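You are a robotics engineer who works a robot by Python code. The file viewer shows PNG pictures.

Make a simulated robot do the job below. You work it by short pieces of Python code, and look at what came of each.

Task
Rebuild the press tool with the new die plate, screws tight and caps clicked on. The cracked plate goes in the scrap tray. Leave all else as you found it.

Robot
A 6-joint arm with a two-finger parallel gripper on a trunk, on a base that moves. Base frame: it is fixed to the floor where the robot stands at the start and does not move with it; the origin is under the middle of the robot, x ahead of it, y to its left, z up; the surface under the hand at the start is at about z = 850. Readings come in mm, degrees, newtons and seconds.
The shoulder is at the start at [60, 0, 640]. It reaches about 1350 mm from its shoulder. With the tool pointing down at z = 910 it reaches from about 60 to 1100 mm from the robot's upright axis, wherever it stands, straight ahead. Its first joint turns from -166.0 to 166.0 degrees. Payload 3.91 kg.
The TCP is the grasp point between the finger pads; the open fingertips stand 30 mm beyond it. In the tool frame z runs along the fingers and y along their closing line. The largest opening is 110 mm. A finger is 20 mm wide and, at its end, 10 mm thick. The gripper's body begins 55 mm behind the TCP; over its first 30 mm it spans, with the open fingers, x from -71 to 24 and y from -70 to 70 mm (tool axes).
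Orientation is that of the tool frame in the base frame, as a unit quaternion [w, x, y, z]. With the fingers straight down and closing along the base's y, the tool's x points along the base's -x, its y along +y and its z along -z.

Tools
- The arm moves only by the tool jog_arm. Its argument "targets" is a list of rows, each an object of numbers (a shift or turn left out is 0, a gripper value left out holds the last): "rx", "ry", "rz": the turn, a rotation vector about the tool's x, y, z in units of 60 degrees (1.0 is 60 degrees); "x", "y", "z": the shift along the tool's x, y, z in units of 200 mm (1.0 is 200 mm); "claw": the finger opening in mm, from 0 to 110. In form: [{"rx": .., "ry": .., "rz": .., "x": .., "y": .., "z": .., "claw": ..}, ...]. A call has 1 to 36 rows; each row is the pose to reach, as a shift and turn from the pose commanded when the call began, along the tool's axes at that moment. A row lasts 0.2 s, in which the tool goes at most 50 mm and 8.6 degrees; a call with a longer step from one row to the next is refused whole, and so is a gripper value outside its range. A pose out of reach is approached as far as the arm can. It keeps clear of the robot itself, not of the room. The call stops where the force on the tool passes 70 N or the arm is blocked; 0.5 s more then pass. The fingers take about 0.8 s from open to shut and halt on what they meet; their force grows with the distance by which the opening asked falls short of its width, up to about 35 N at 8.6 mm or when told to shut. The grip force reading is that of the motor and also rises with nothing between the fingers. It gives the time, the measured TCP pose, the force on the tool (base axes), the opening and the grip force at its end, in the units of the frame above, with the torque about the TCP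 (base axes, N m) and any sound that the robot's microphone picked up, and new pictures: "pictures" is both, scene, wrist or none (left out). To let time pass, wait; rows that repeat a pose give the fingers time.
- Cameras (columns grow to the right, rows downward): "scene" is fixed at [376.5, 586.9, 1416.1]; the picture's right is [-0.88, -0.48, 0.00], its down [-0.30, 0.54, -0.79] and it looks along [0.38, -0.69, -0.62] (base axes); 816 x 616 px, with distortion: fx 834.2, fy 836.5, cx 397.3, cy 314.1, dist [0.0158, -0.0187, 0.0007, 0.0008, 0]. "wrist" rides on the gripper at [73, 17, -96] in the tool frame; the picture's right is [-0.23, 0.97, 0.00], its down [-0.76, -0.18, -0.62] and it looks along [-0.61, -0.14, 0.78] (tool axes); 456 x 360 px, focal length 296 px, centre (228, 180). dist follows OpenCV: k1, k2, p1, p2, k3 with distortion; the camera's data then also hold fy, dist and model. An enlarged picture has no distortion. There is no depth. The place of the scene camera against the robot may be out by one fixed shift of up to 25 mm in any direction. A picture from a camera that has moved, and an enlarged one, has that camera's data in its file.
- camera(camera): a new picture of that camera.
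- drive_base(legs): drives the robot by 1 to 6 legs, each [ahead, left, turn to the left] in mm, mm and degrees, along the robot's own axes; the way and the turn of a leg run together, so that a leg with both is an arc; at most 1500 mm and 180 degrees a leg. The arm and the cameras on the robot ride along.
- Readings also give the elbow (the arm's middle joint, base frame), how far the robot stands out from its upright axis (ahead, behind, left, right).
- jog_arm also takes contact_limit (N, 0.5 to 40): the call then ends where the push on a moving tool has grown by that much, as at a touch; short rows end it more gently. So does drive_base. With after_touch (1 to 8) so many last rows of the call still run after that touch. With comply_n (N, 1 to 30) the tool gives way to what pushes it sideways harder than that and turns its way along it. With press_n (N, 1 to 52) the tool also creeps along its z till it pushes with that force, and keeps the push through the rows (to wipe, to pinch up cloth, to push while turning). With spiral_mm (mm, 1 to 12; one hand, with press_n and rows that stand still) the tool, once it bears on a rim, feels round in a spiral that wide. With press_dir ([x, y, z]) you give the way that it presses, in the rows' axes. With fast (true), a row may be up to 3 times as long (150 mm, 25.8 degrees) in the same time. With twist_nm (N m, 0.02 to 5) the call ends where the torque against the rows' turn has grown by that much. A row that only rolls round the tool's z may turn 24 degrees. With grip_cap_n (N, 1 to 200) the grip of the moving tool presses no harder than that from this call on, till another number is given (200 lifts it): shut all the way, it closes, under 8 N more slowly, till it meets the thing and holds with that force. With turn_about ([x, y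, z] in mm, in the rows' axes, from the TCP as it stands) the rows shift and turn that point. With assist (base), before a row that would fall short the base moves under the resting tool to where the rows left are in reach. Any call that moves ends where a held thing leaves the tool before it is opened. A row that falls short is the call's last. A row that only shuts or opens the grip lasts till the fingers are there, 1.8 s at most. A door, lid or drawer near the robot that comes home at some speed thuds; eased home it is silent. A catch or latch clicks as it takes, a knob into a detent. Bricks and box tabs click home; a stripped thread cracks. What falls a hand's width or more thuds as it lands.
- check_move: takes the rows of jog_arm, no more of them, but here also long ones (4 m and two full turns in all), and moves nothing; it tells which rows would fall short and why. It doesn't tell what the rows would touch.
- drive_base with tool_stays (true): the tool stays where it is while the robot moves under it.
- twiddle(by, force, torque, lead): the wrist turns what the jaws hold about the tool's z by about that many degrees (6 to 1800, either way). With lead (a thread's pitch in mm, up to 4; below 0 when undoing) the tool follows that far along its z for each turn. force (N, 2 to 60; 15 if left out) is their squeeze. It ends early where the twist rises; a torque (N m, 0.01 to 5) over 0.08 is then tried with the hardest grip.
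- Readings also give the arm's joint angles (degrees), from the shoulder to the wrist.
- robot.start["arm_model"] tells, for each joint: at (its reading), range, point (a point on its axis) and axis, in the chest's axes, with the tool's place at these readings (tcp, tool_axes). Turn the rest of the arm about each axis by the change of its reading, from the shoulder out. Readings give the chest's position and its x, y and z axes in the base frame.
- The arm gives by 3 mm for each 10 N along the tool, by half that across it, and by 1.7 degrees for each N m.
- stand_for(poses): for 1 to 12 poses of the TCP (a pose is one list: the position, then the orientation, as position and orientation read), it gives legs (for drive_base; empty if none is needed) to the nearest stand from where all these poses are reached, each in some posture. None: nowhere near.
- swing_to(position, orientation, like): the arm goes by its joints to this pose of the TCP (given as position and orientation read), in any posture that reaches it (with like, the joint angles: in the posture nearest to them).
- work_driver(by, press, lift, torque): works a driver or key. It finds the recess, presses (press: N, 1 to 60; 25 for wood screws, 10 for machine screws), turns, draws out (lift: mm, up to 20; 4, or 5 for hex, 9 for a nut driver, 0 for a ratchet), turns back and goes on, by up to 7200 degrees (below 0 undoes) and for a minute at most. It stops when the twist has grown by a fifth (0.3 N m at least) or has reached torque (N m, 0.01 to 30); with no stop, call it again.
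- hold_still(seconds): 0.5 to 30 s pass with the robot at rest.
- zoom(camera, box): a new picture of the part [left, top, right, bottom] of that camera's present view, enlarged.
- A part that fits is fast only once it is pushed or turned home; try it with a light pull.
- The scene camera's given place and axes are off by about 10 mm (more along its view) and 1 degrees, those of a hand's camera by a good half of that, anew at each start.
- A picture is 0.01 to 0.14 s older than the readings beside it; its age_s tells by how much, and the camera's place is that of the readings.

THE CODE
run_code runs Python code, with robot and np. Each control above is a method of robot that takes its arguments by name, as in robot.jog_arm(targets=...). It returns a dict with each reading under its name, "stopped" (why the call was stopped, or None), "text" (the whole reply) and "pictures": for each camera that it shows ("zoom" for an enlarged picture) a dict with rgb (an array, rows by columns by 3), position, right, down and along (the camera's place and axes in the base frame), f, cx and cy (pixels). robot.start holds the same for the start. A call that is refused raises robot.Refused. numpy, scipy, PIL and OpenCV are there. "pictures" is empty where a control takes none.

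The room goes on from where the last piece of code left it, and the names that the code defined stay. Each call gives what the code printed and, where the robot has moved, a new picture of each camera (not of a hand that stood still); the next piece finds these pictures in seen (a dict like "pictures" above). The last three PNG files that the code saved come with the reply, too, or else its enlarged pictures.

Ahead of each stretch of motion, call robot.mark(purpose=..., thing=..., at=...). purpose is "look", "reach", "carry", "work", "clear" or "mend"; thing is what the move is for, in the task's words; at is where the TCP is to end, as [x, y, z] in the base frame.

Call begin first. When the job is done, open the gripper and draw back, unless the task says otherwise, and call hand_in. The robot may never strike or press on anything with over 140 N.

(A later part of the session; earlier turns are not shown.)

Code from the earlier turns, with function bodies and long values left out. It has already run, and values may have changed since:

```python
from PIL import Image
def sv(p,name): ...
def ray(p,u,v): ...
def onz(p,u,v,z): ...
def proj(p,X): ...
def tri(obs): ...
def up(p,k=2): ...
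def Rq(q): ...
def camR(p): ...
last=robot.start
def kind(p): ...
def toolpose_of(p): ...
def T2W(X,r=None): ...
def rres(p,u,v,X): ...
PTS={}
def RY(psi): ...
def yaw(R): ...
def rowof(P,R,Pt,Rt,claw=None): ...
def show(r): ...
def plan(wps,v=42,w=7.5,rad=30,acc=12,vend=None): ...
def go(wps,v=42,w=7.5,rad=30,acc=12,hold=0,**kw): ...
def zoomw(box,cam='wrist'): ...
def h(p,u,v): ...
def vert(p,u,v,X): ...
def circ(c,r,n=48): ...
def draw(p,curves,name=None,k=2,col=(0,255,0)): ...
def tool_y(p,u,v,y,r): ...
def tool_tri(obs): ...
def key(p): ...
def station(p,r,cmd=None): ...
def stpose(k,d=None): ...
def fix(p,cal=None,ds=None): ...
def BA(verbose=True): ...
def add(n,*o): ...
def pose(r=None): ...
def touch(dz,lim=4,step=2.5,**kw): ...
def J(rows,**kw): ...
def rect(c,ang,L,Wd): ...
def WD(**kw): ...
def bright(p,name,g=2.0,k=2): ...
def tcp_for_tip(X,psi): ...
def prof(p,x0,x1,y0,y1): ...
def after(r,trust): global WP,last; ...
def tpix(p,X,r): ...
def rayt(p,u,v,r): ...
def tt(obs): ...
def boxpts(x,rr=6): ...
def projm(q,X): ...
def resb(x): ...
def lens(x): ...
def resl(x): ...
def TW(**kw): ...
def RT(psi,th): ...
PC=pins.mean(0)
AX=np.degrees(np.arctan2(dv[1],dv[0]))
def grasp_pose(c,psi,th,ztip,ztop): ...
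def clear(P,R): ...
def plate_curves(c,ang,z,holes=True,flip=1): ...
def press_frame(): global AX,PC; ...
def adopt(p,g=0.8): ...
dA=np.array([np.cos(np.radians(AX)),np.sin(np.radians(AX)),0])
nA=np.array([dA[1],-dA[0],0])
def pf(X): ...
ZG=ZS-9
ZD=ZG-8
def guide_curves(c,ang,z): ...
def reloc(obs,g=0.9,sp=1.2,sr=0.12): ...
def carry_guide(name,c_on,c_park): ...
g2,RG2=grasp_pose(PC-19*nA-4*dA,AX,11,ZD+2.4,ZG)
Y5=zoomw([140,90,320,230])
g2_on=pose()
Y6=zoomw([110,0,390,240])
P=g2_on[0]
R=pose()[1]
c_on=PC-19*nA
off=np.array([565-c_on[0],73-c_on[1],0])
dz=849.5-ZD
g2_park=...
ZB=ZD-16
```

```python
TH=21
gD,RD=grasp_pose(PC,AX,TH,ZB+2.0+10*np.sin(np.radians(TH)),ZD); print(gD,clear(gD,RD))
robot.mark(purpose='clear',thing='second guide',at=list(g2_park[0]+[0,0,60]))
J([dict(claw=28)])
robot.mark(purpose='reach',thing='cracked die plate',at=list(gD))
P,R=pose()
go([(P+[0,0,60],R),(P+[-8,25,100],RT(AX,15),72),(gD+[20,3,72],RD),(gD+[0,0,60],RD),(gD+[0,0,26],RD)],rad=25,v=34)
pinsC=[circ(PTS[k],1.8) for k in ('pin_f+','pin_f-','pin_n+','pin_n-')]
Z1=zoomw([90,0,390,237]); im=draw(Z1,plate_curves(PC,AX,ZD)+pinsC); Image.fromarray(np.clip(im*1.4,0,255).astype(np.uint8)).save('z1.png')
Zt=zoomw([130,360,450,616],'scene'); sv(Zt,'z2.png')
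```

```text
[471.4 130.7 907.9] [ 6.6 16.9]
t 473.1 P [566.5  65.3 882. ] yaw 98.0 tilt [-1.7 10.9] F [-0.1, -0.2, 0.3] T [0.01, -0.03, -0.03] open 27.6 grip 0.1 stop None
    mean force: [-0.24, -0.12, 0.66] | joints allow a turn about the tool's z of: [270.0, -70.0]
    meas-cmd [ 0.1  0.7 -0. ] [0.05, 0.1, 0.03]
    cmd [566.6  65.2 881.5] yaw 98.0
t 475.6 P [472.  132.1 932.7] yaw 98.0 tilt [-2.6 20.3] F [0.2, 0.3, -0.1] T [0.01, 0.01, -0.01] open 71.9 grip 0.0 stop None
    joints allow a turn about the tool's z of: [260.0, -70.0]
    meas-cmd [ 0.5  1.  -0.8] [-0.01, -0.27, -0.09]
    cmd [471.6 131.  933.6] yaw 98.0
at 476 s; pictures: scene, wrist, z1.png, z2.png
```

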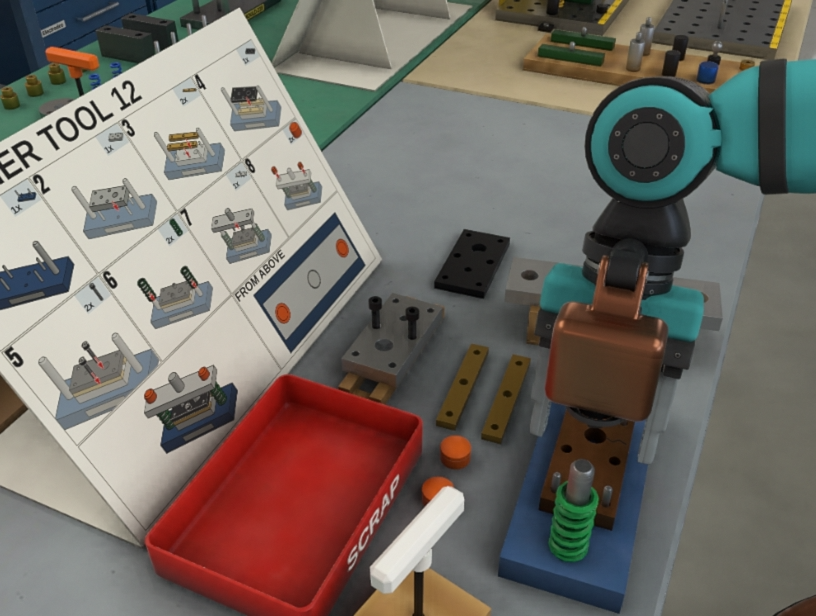

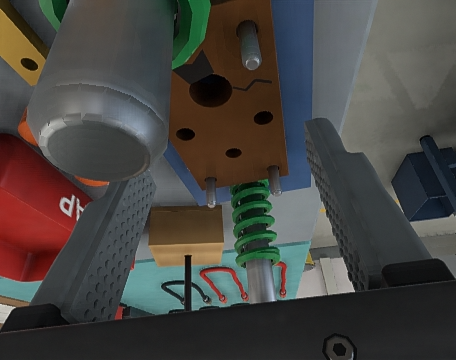

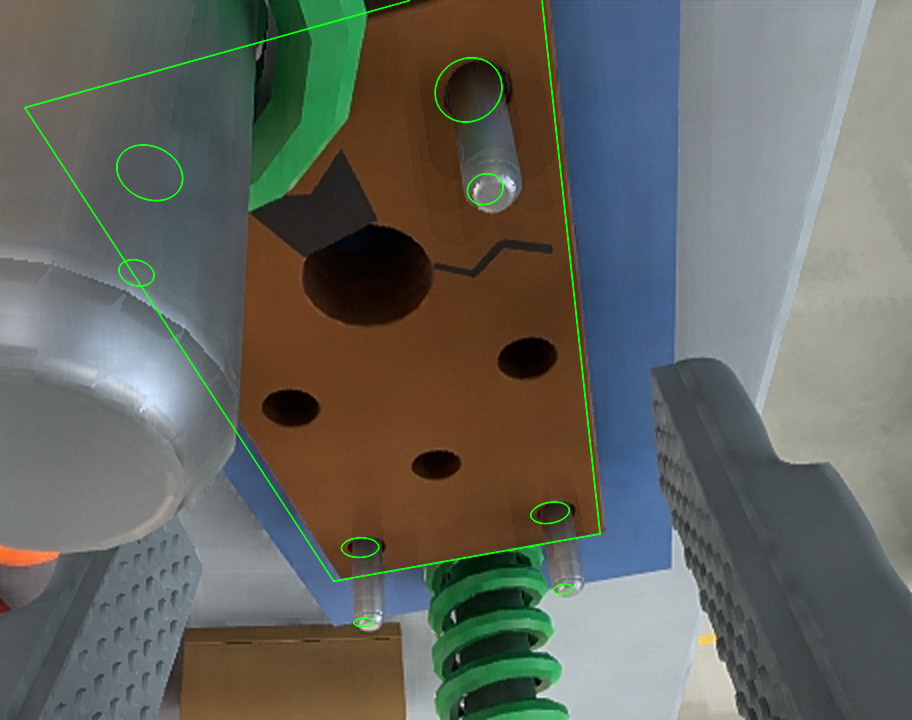

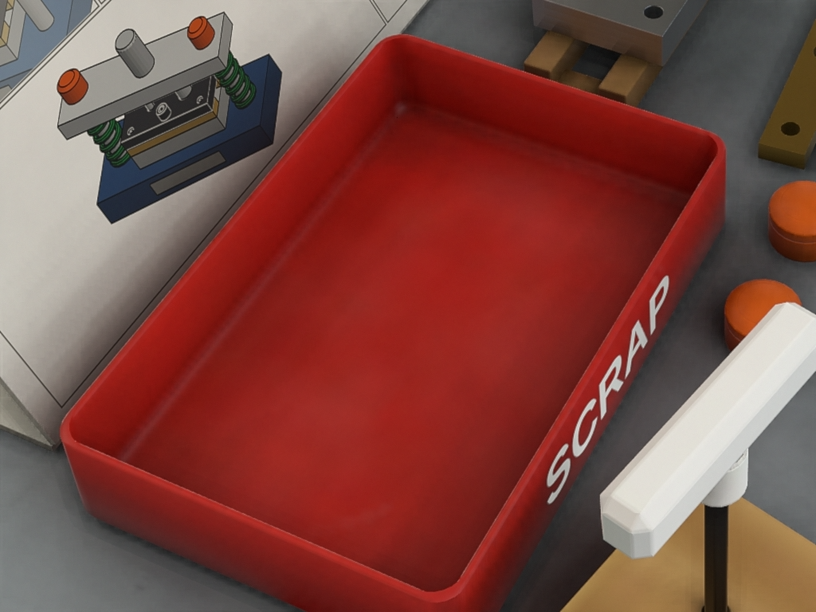

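```python
q=fix(Zt); b=onz(q,88,515,850); print(b,vert(Zt,63,432,b))
zr=vert(Zt,63,432,b)[2]
cs=np.array([onz(q,u,v,zr) for u,v in ((57,434),(393,28),(735,136),(455,612))]); print(cs,cs.mean(0)); TRAY=cs.mean(0)
reloc([(*h(Z1,491,193),'pin_f-'),(*h(Z1,369,623),'pin_n+'),(*h(Z1,567,588),'pin_n-')])
P,R=pose()
r=J([rowof(P,R,gD+[0,0,z],RD,68) for z in (22,17,12,8,5,2,0)],contact_limit=4)
if r['stopped'] is None:
    J([dict(claw=0)])
    die_on=pose(); Z2=zoomw([90,0,390,237]); bright(Z2,'z1.png',1.4); W_die=WP
    bright(zoomw([520,380,680,540],'scene'),'z2.png',1.5,1)
```

```text
[724.7 367.3 850. ] [724.4 366.8 891.7]
[[725.5 368.2 891.7]
 [739.3 172.5 891.7]
 [602.8 163.2 891.7]
 [587.9 361.5 891.7]] [663.9 266.4 891.7]
reloc [0.83, -0.68, 0.2, 0.0, 0.02, -0.07] res mm [0.14, -0.06, -0.14, -0.13, -0.03, 0.17]
t 477.4 P [470.8 130.7 908.8] yaw 98.0 tilt [-2.8 20.3] F [0.0, 0.1, -0.3] T [0.02, 0.02, 0.02] open 67.9 grip 0.0 stop None
    joints allow a turn about the tool's z of: [270.0, -70.0]
    meas-cmd [-1.2  0.   0.4] [-0.02, -0.13, -0.1]
    cmd [471.1 130.7 908. ] yaw 98.0
t 478.3 P [470.9 130.6 908.8] yaw 98.1 tilt [-2.8 20.3] F [-0.8, -0.8, -0.6] T [-0.19, 0.16, -0.05] open 55.8 grip 34.9 stop None
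    mean force: [1.04, -0.17, 0.39] | joints allow a turn about the tool's z of: [270.0, -70.0]
    meas-cmd [-0.5  0.2 -0.3] [0.03, -0.08, 0.09]
    cmd [470.9 130.7 908. ] yaw 98.1
at 478 s; pictures: scene, wrist, z1.png, z2.png
```

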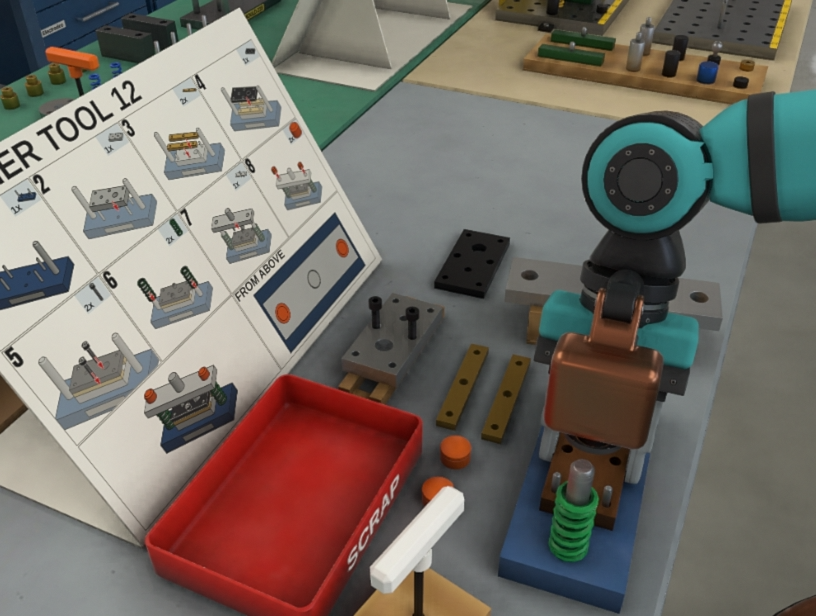

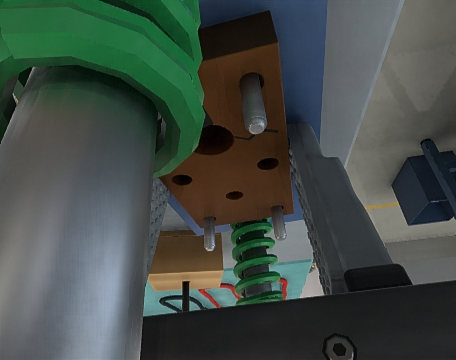

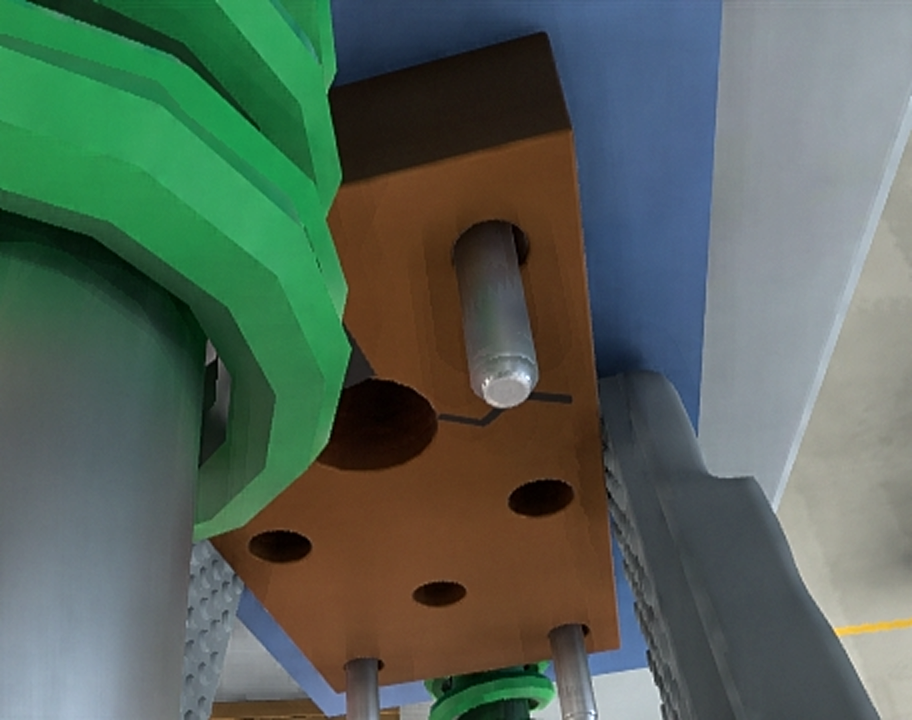

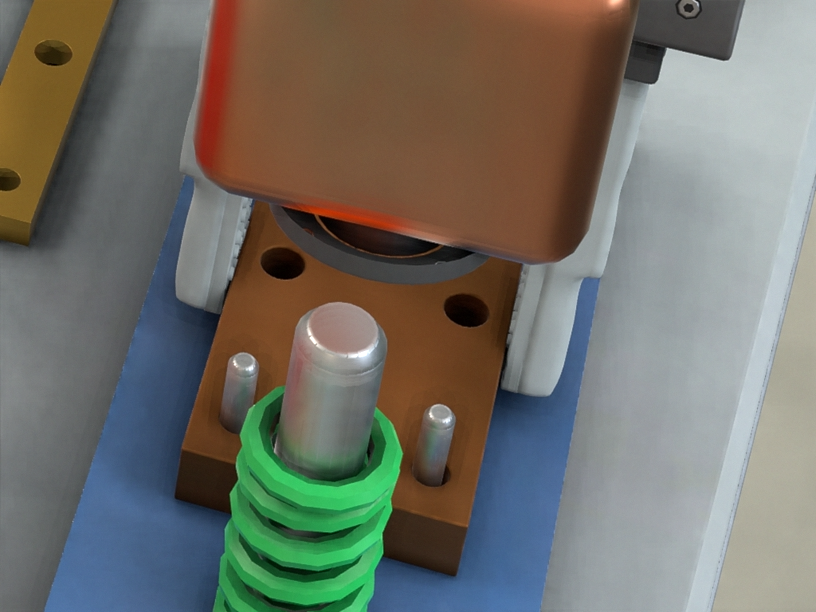

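```python
robot.mark(purpose='carry',thing='cracked die plate',at=[TRAY[0],TRAY[1]-7,886])
P,R=pose()
r=J([rowof(P,R,P+[0,0,z],R) for z in (2,4,7,10,14,18,22,26,30,34,38)],contact_limit=18)
Z3=zoomw([90,0,390,237]); bright(Z3,'z1.png',1.4); W_die38=WP
Z3s=zoomw([520,380,680,540],'scene'); bright(Z3s,'z2.png',1.5,1)
```

```text
t 481.0 P [471.1 131.2 945.2] yaw 97.9 tilt [-2.7 20.3] F [0.5, -0.1, -6.3] T [-0.09, 0.0, -0.02] open 55.8 grip 34.9 stop None
    joints allow a turn about the tool's z of: [260.0, -70.0]
    meas-cmd [-0.1  0.1 -1.5] [-0.11, -0.09, -0.13]
    cmd [470.9 130.8 945.5] yaw 98.0
at 481 s; pictures: scene, wrist, z1.png, z2.png
```

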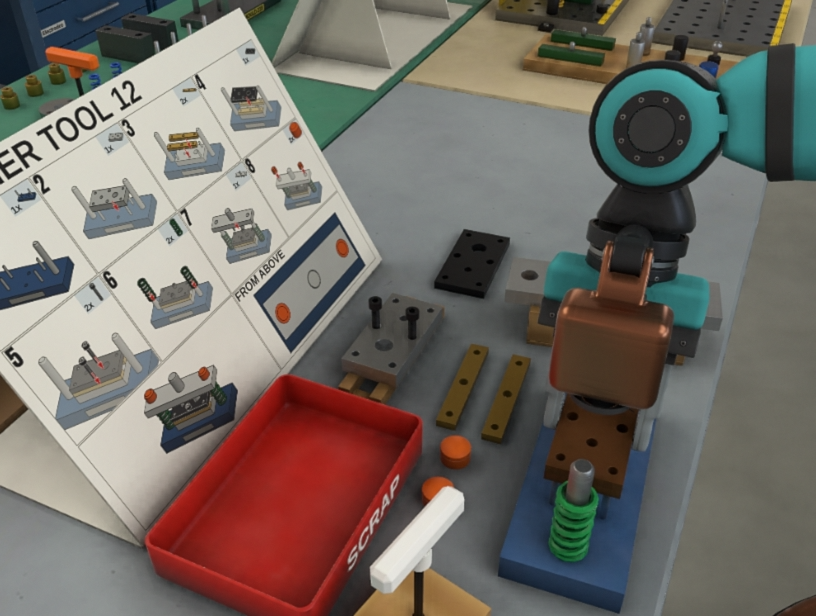

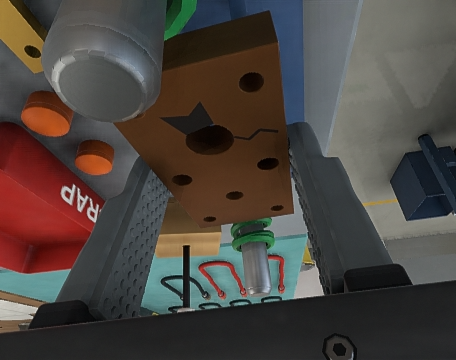

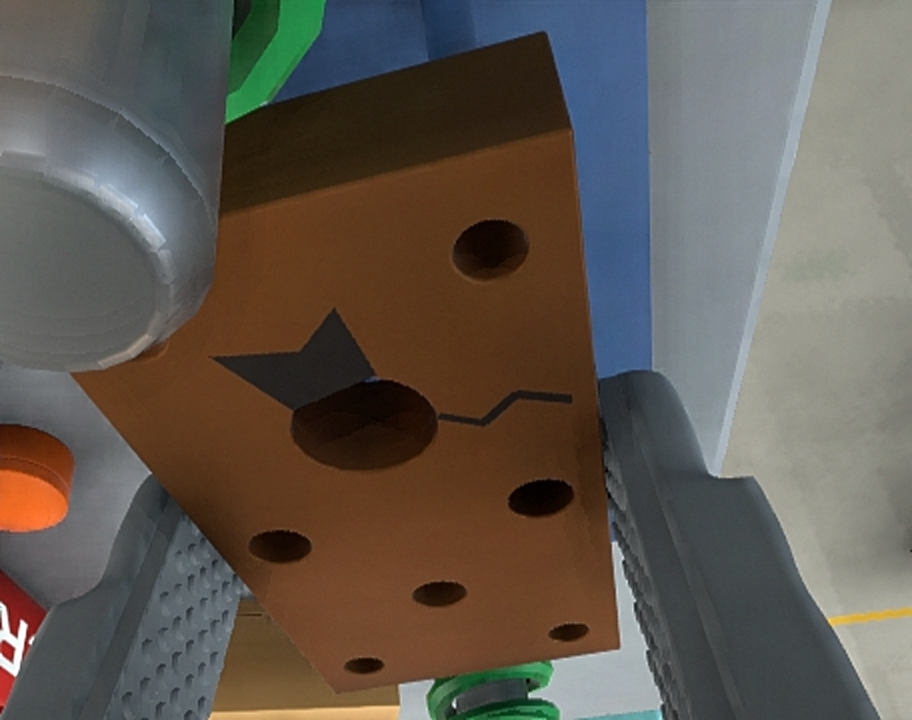

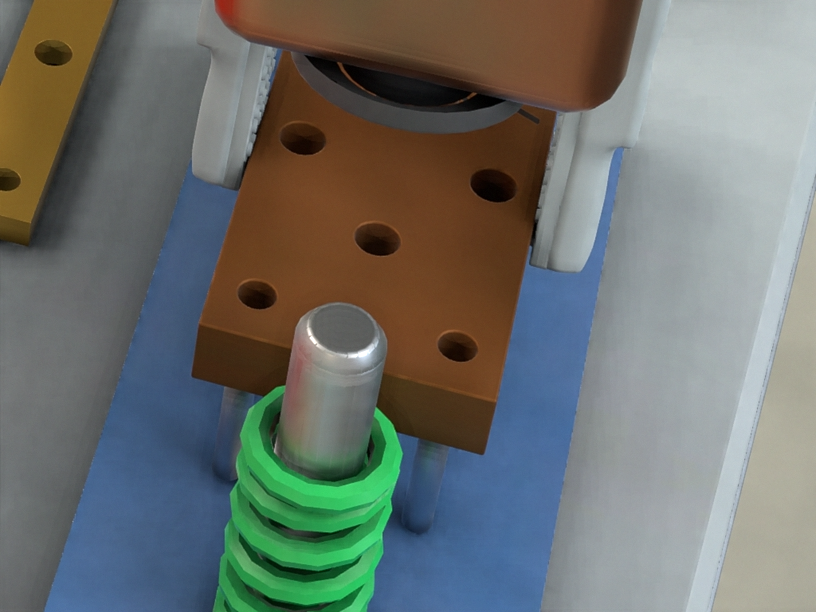

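```python
P=die_on[0]; Rt=RT(94.5,TH); tgt=np.array([TRAY[0]+0.6,TRAY[1]-7.5,0])
go([(P+nA*5+[0,0,58],RD),(P+nA*105+[0,0,60],RD),(tgt+[0,0,962],Rt),(tgt+[0,0,895],Rt)],rad=25,v=32)
touch(16,8,2)
```

```text
t 484.7 P [664.6 259.8 896.1] yaw 94.6 tilt [-1.8 20.2] F [0.7, 0.2, -7.1] T [-0.08, -0.04, 0.01] open 55.8 grip 35.1 stop None
    joints allow a turn about the tool's z of: [250.0, -80.0]
    meas-cmd [-0.3  0.7  0.3] [-0.35, 0.09, 0.1]
    cmd [664.4 259.1 895.1] yaw 94.5
t 486.7 P [663.5 258.8 887.2] yaw 94.5 tilt [-1.5 20.4] F [0.2, 0.0, -4.5] T [0.02, -0.05, 0.03] open 55.8 grip 35.3 stop stopped in row 8: the force on the tool changed by as much as was asked; the commanded pose now lies on the row's line, as far along as the tool got
    joints allow a turn about the tool's z of: [250.0, -80.0]
    cmd [664.4 259.1 887. ] yaw 94.5
at 487 s; pictures: scene, wrist
```

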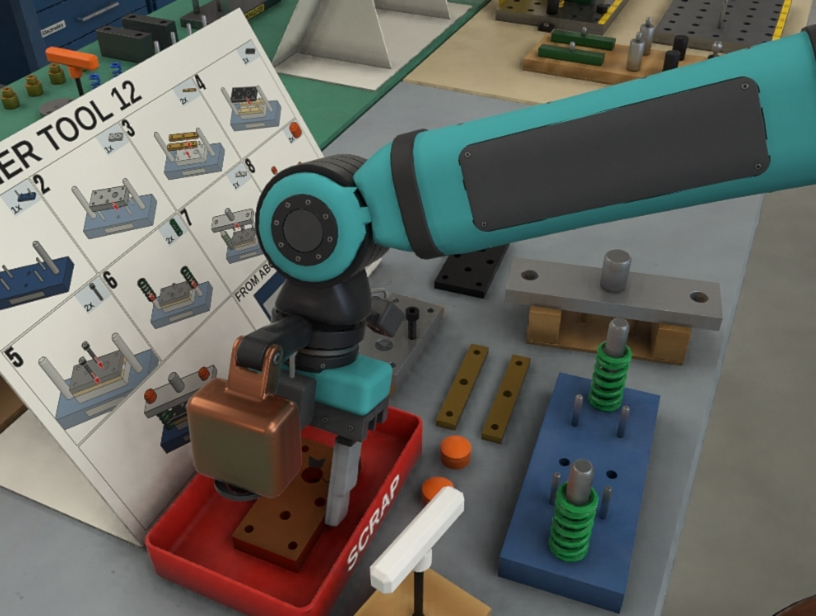

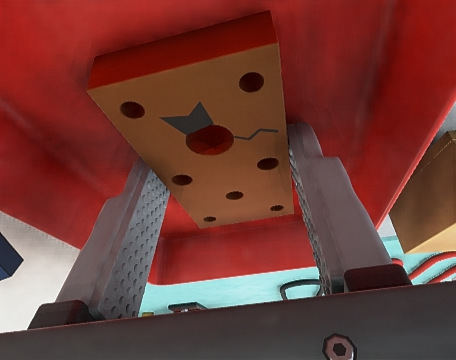

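```python
robot.mark(purpose='clear',thing='cracked die plate',at=list(pose()[0]+[0,0,70]))
P,R=pose()
J([rowof(P,R,P-[0,0,1.2],R),rowof(P,R,P-[0,0,1.2],R,70),rowof(P,R,P-[0,0,1.2],R,70)])
robot.mark(purpose='reach',thing='first screw',at=[706.8,66,933])
P,R=pose()
go([(P+[0,0,85],R),((706.8,66,985),95,26),((706.8,66,952),95)],rad=35,v=36)
R1=zoomw([150,100,330,242]); im=draw(R1,[circ([706.8,66,911.5],6.5),circ([669,63.5,911.5],6.5),circ(PTS['new_small'],4.5),circ(PTS['new_big'],8.5)]); Image.fromarray(np.clip(im*1.5,0,255).astype(np.uint8)).save('z1.png')
X3=zoomw([345,265,435,355],'scene'); bright(X3,'z2.png',1.5,1)
X4=zoomw([425,215,525,305],'scene'); bright(X4,'z3.png',2.5,1)
```

```text
t 487.6 P [664.5 259.  885.5] yaw 94.5 tilt [-1.5 20.4] F [-0.2, -0.2, 0.5] T [0.0, 0.01, 0.0] open 69.5 grip 0.1 stop None
    mean force: [-0.17, -0.19, 0.4] | joints allow a turn about the tool's z of: [250.0, -80.0]
    meas-cmd [-0.5 -0.2 -0.7] [0.03, -0.04, 0.01]
    cmd [664.3 259.  885.5] yaw 94.5
t 490.9 P [708.5  66.3 951.9] yaw 94.9 tilt [-0.3  0.2] F [0.1, 0.4, 1.0] T [0.03, 0.01, 0.01] open 25.9 grip 0.0 stop None
    joints allow a turn about the tool's z of: [260.0, -80.0]
    meas-cmd [ 0.9 -0.1 -0.8] [0.22, 0.22, -0.12]
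    cmd [707.1  66.  951.8] yaw 95.0
at 491 s; pictures: scene, wrist, z1.png, z2.png, z3.png
```

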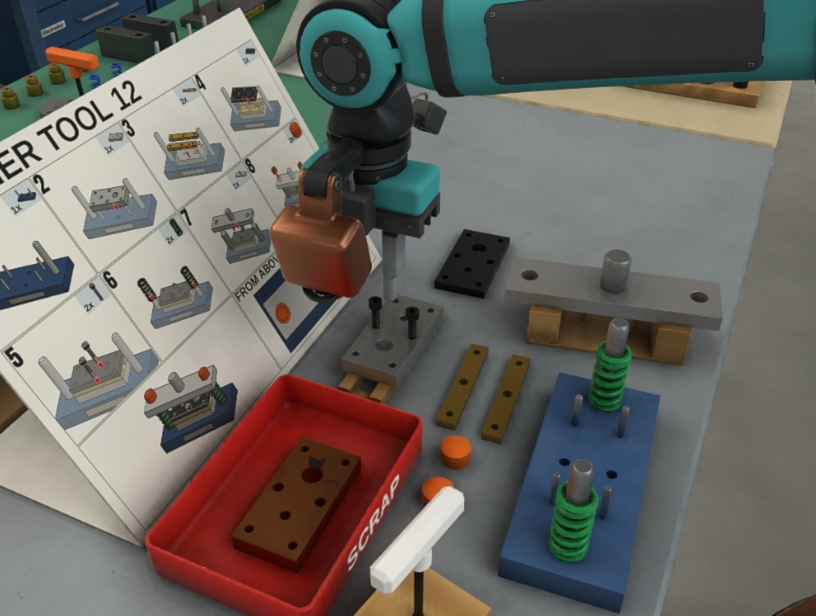

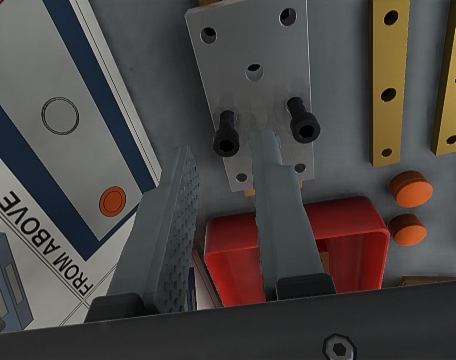

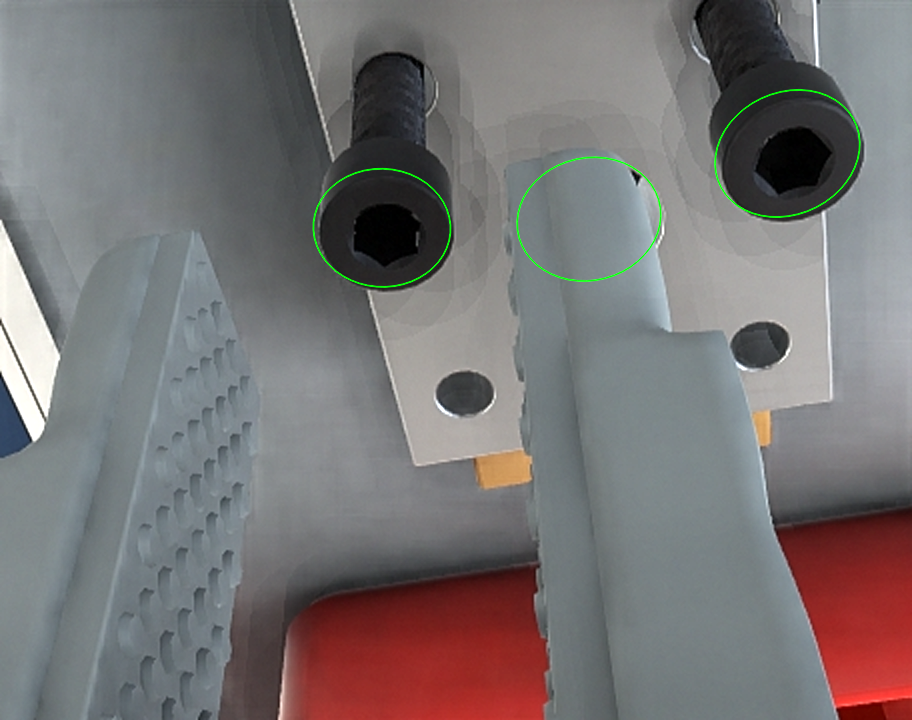

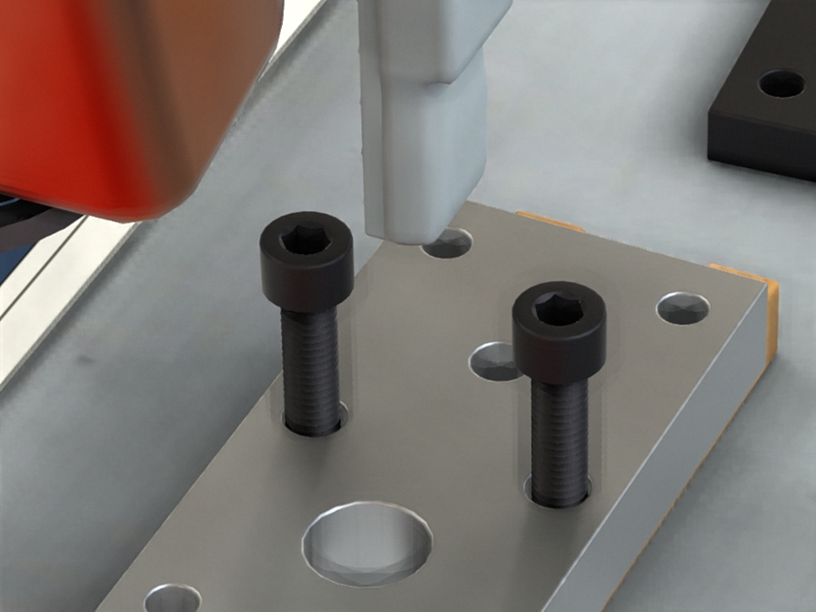

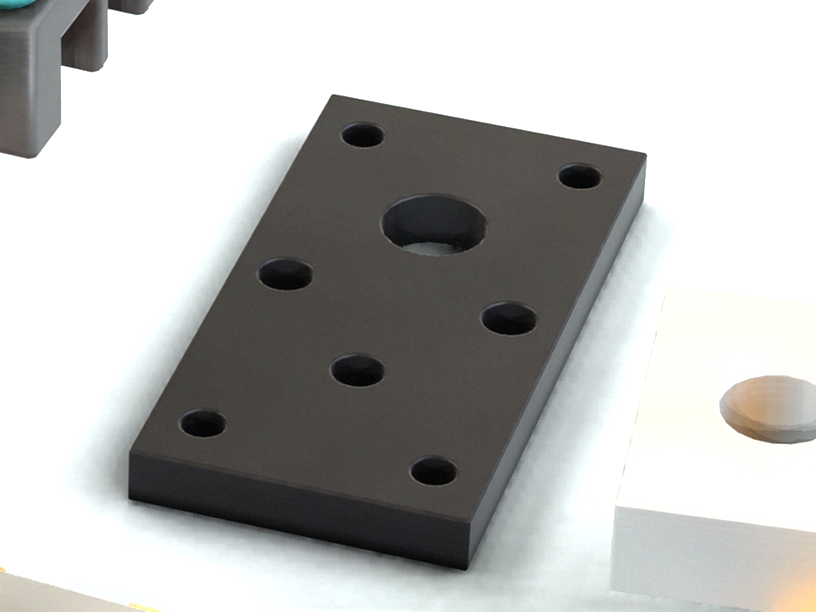

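```python
X=onz(fix(R1),386/2,233/2,911.5); Xb=onz(fix(R1),792/2,160/2,911.5); print(X,Xb,onz(fix(X3),307,238,911.5),onz(fix(X3),559,309,911.5))
shP=onz(fix(X4),286,273,858.5); shM=onz(fix(X4),509,318,858.5); print(shP,shM,(shP+shM)/2)
go([((X[0],X[1],932.5),95,22)],v=10,acc=5,contact_limit=6)
J([dict(claw=0)])
robot.mark(purpose='carry',thing='first screw',at=[shP[0],shP[1],919])
P,R=pose()
go([(P+[0,0,22],R,None,10),(P+[0,0,48],R),((shP[0],shP[1],975),AX),((shP[0],shP[1],938),AX)],rad=18,v=32)
X1=zoomw([185,85,275,156]); bright(X1,'z1.png',2.5)
X2=zoomw([425,215,525,305],'scene'); bright(X2,'z2.png',2.5,1)
```

```text
[706.4  66.5 911.5] [668.5  64.1 911.5] [705.9  67.1 911.5] [667.7  65.  911.5]
[ 701.2 -106.2  858.5] [ 663.5 -111.2  858.5] [ 682.4 -108.7  858.5]
t 492.3 P [706.   67.4 932.5] yaw 94.9 tilt [-0.3  0.1] F [0.6, -0.4, 0.6] T [-0.01, -0.01, 0.04] open 21.7 grip 0.0 stop None
    joints allow a turn about the tool's z of: [260.0, -80.0]
    meas-cmd [-0.6  0.6 -0.3] [0.17, 0.35, -0.11]
    cmd [706.3  66.7 932.4] yaw 95.0
t 492.9 P [705.8  67.4 932.5] yaw 95.4 tilt [0.2 0. ] F [-0.2, 0.5, 0.4] T [0.02, 0.05, -0.03] open 11.9 grip 34.8 stop None
    mean force: [-0.05, -0.29, 1.08] | joints allow a turn about the tool's z of: [260.0, -80.0]
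    meas-cmd [-0.9  0.9 -0.7] [-0.05, -0.23, 0.4]
    cmd [706.   67.  932.2] yaw 95.1
t 495.9 P [ 701.9 -105.5  938.2] yaw 97.9 tilt [-0.2 -0. ] F [-0.2, -0.1, -0.3] T [0.02, 0.01, 0.0] open 11.9 grip 34.7 stop None
    joints allow a turn about the tool's z of: [280.0, -60.0]
    meas-cmd [ 0.5  0.3 -0.3] [-0.06, 0.16, -0.15]
    cmd [ 701.3 -106.1  937.9] yaw 98.0
at 496 s; pictures: scene, wrist, z1.png, z2.png
```

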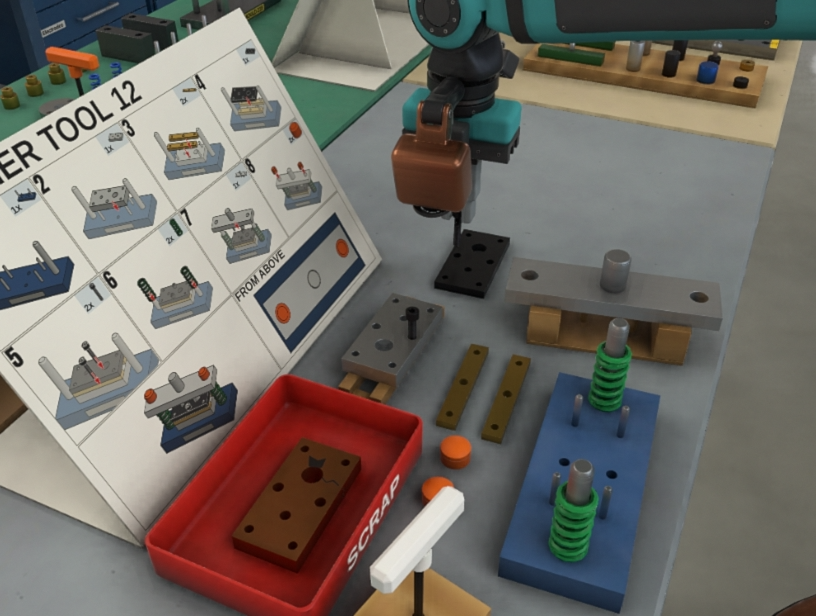

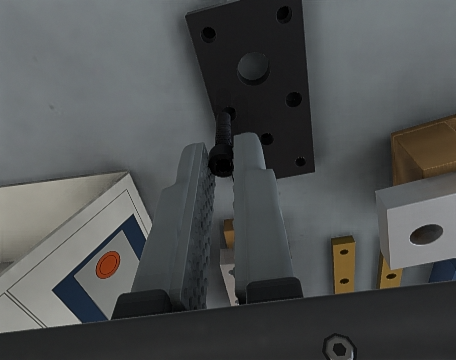

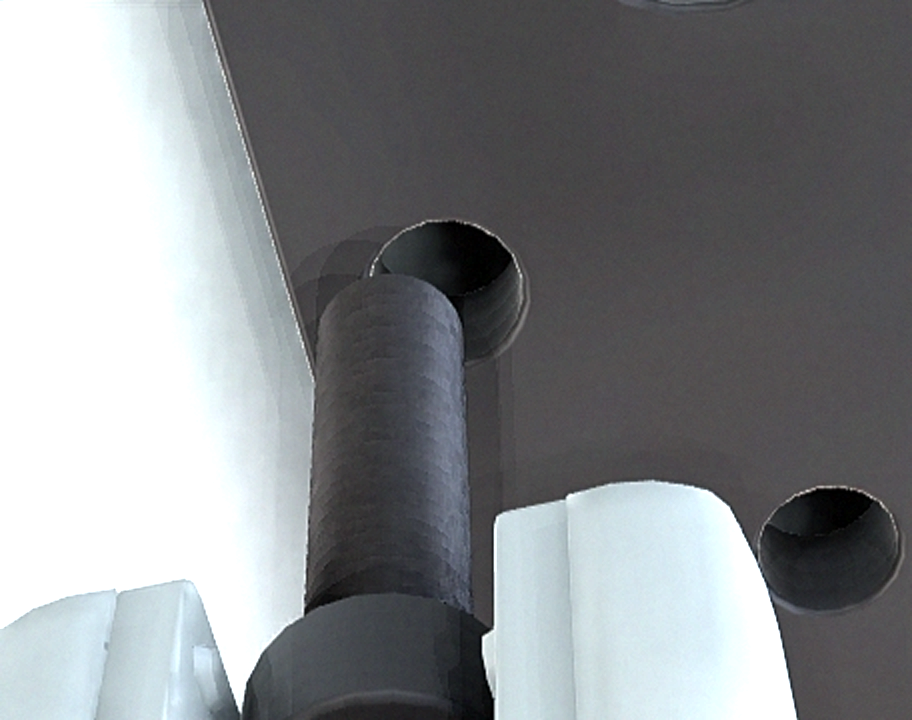

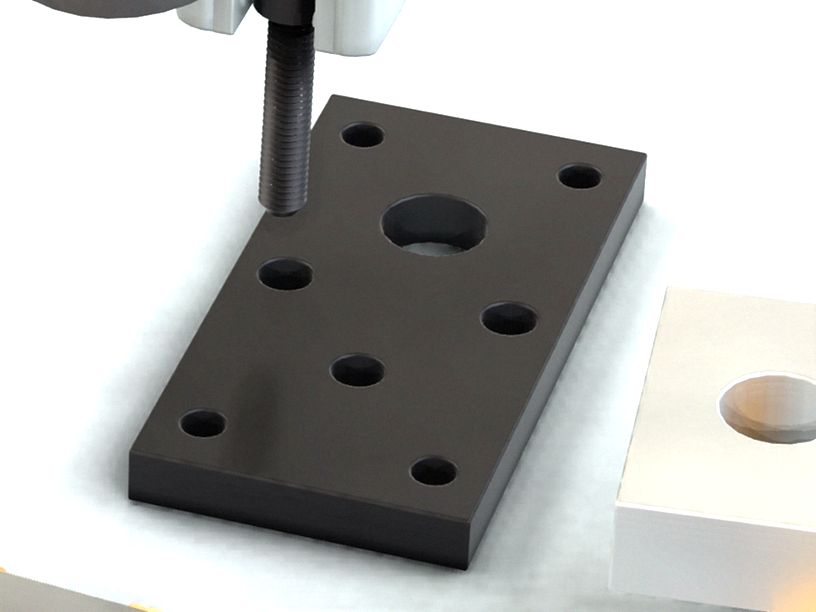

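```python
a,e=tri([(fix(X1),390/2,338/2),(fix(X2),283,201)]); b,e2=tri([(fix(X1),448/2,292/2),(fix(X2),286,273)]); print(a,e,b,e2,b-a)
P,R=stpose(key(X1)); print('screw end in tool',R.T@(a-P))
d=b-a; P,R=pose()
r=J([rowof(P,R,P+[d[0],d[1],-z],R) for z in (2,5,8,11,14,17,20,23,26)],contact_limit=3)
dn=P[2]-pose()[0][2]; print('went down',dn)
X5=zoomw([425,215,525,305],'scene'); bright(X5,'z2.png',2.5,1)
```

```text
[ 702.6 -107.5  871.5] [array([-1.4,  0.6]), array([1. , 0.3])] [ 700.  -104.4  859.9] [array([-2.7,  1.3]), array([2. , 0.5])] [ -2.6   3.1 -11.6]
screw end in tool [ 1.5 -1.1 66.4]
t 498.2 P [ 699.  -103.2  918.4] yaw 97.9 tilt [-0.2 -0. ] F [0.2, 0.1, 1.7] T [0.02, -0.03, 0.02] open 11.9 grip 35.0 stop stopped in row 9: the force on the tool changed by as much as was asked; the commanded pose now lies on the row's line, as far along as the tool got
    joints allow a turn about the tool's z of: [280.0, -60.0]
    cmd [ 698.7 -103.   917.7] yaw 98.0
went down 20.24917467754301
at 498 s; pictures: scene, wrist, z2.png
```

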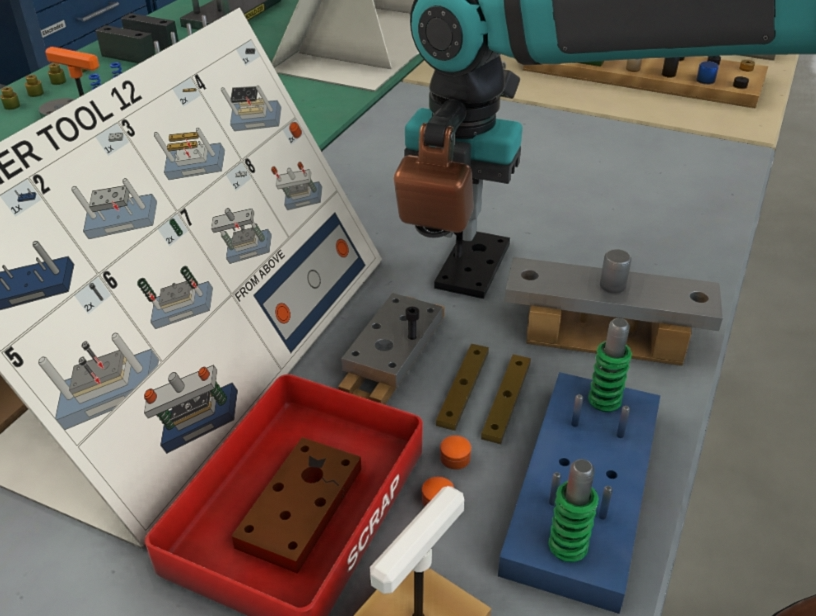

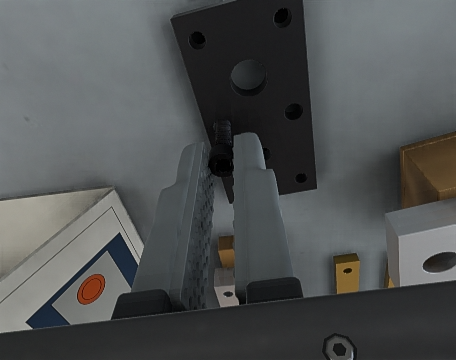

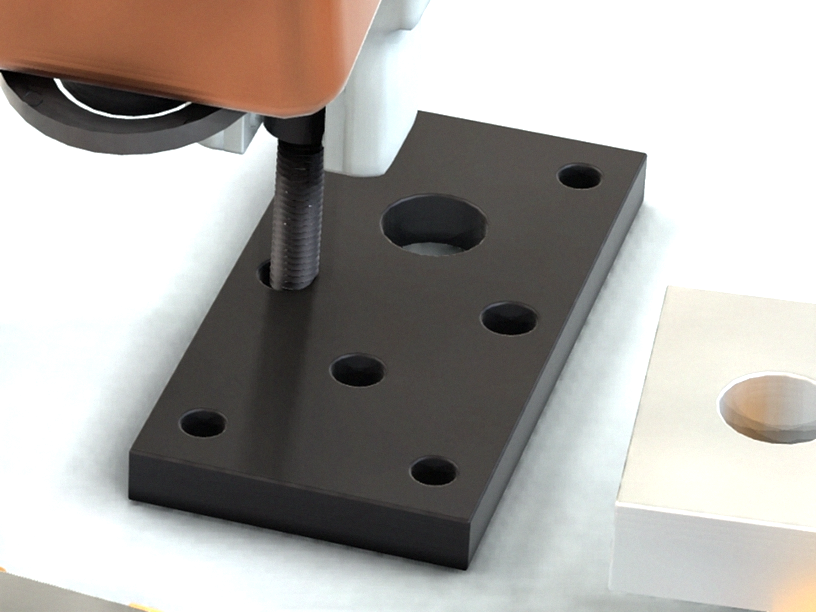

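```python
robot.mark(purpose='clear',thing='first screw',at=list(pose()[0]+[0,0,40]))
J([dict(claw=26)])
robot.mark(purpose='reach',thing='second screw',at=[668.3,64.4,932.5])
P,R=pose()
go([(P+[0,0,55],R),((668.3,64.4,980),8),((668.3,64.4,952),8)],rad=25,v=36)
R1=zoomw([150,80,330,222]); im=draw(R1,[circ([668.3,64.4,911.5],6.5),circ(PTS['new_small'],4.5),circ(PTS['new_big'],8.5)]); Image.fromarray(np.clip(im*1.5,0,255).astype(np.uint8)).save('z1.png')
X5=zoomw([425,205,525,305],'scene'); bright(X5,'z2.png',2.5,1)
```

```text
t 498.8 P [ 699.4 -102.7  918. ] yaw 97.9 tilt [-0.2  0.1] F [-0.5, 0.4, -0.3] T [0.02, -0.03, 0.01] open 25.9 grip 0.1 stop None
    mean force: [0.19, -0.22, 0.29] | joints allow a turn about the tool's z of: [280.0, -60.0]
    meas-cmd [ 0.1  0.1 -0.3] [0.03, 0.21, -0.07]
    cmd [ 698.8 -103.   917.5] yaw 98.0
t 503.0 P [669.2  65.3 952.9] yaw 8.4 tilt [-0.   0.1] F [-0.4, -0.5, 0.0] T [0.01, -0.03, 0.02] open 25.9 grip 0.1 stop None
    joints allow a turn about the tool's z of: [170.0, -170.0]
    meas-cmd [0.1 0.3 0.3] [0.06, 0.03, 0.41]
    cmd [668.3  64.5 952.1] yaw 8.1
at 503 s; pictures: scene, wrist, z1.png, z2.png
```

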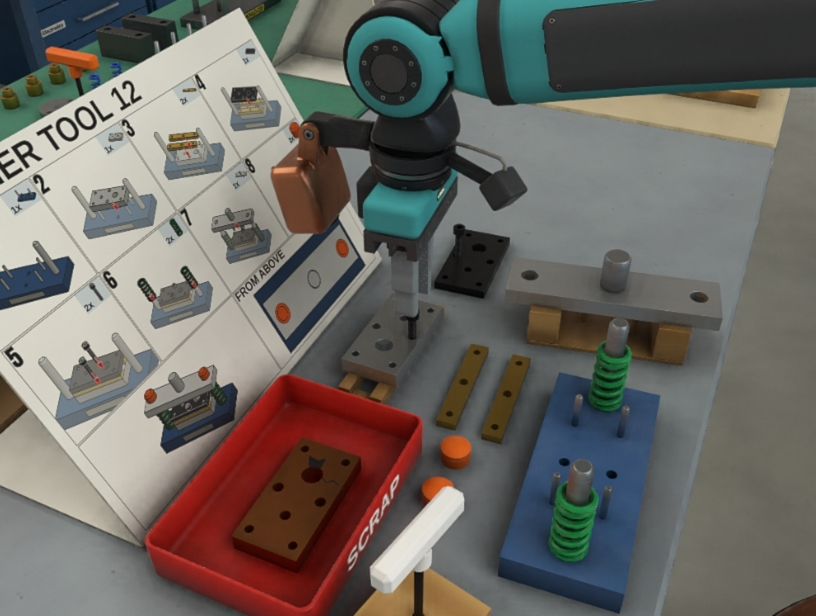

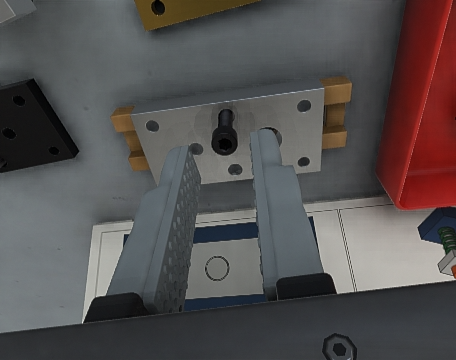

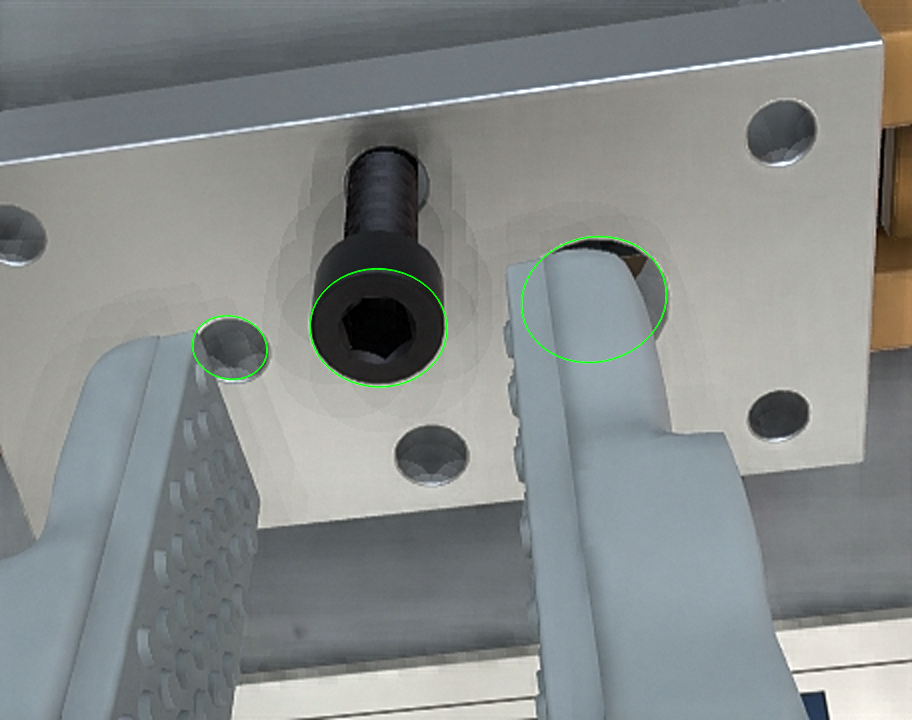

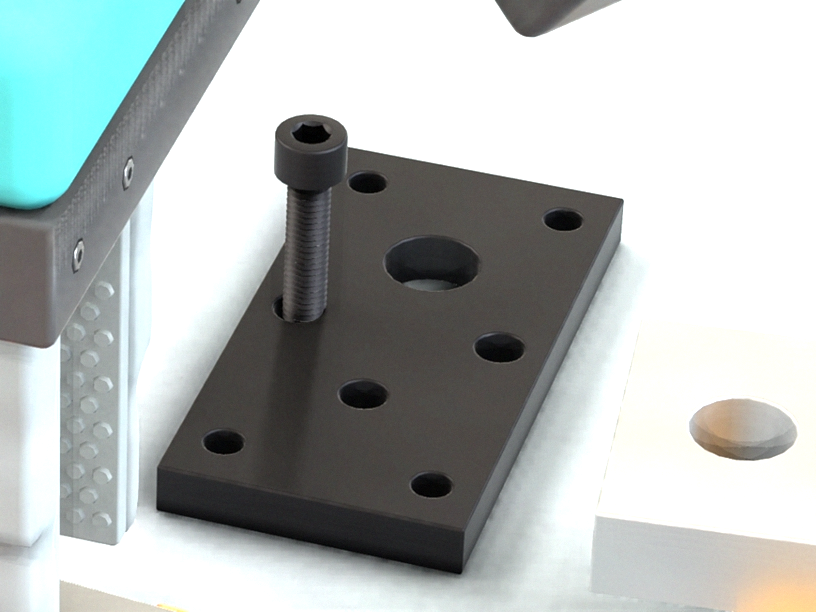

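```python
ND0=zoomw([105,65,360,200]); W_nd0=WP
go([((668.3,64.4,932.5),8,22)],v=10,acc=5,contact_limit=6)
J([dict(claw=0)])
robot.mark(purpose='carry',thing='second screw',at=[shM[0],shM[1],919])
P,R=pose()
go([(P+[0,0,22],R,None,10),(P+[0,0,48],R),((shM[0],shM[1],978),-82),((shM[0],shM[1],938),-82)],rad=18,v=32)
X1=zoomw([185,85,275,156]); bright(X1,'z1.png',2.5)
X2=zoomw([425,215,525,305],'scene'); bright(X2,'z2.png',2.5,1)
```

```text
t 504.3 P [668.7  64.5 932.7] yaw 7.9 tilt [-0.1 -0. ] F [0.8, 0.0, -0.7] T [0.02, -0.04, -0.01] open 22.0 grip 0.1 stop None
    joints allow a turn about the tool's z of: [170.0, -170.0]
    meas-cmd [-0.2 -0.3  0.4] [0.0, 0.12, -0.1]
    cmd [668.2  64.3 932.6] yaw 8.0
t 504.8 P [668.6  64.1 932.7] yaw 7.9 tilt [0.2 0.2] F [-0.5, -0.2, 0.6] T [0.01, 0.03, 0.01] open 11.7 grip 35.0 stop None
    mean force: [-0.18, 0.26, 0.04] | joints allow a turn about the tool's z of: [170.0, -170.0]
    meas-cmd [ 0.3 -0.1  0.1] [0.23, -0.28, -0.03]
    cmd [668.3  64.3 932.6] yaw 8.0
t 509.1 P [ 663.8 -111.9  938.3] yaw -81.9 tilt [ 0.2 -0.3] F [0.0, -0.6, -1.0] T [0.0, 0.0, -0.01] open 11.7 grip 35.0 stop None
    joints allow a turn about the tool's z of: [100.0, -240.0]
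    meas-cmd [-0.7 -0.4 -0.3] [-0.25, -0.17, 0.08]
    cmd [ 663.3 -111.3  937.9] yaw -82.0
at 509 s; pictures: scene, wrist, z1.png, z2.png
```

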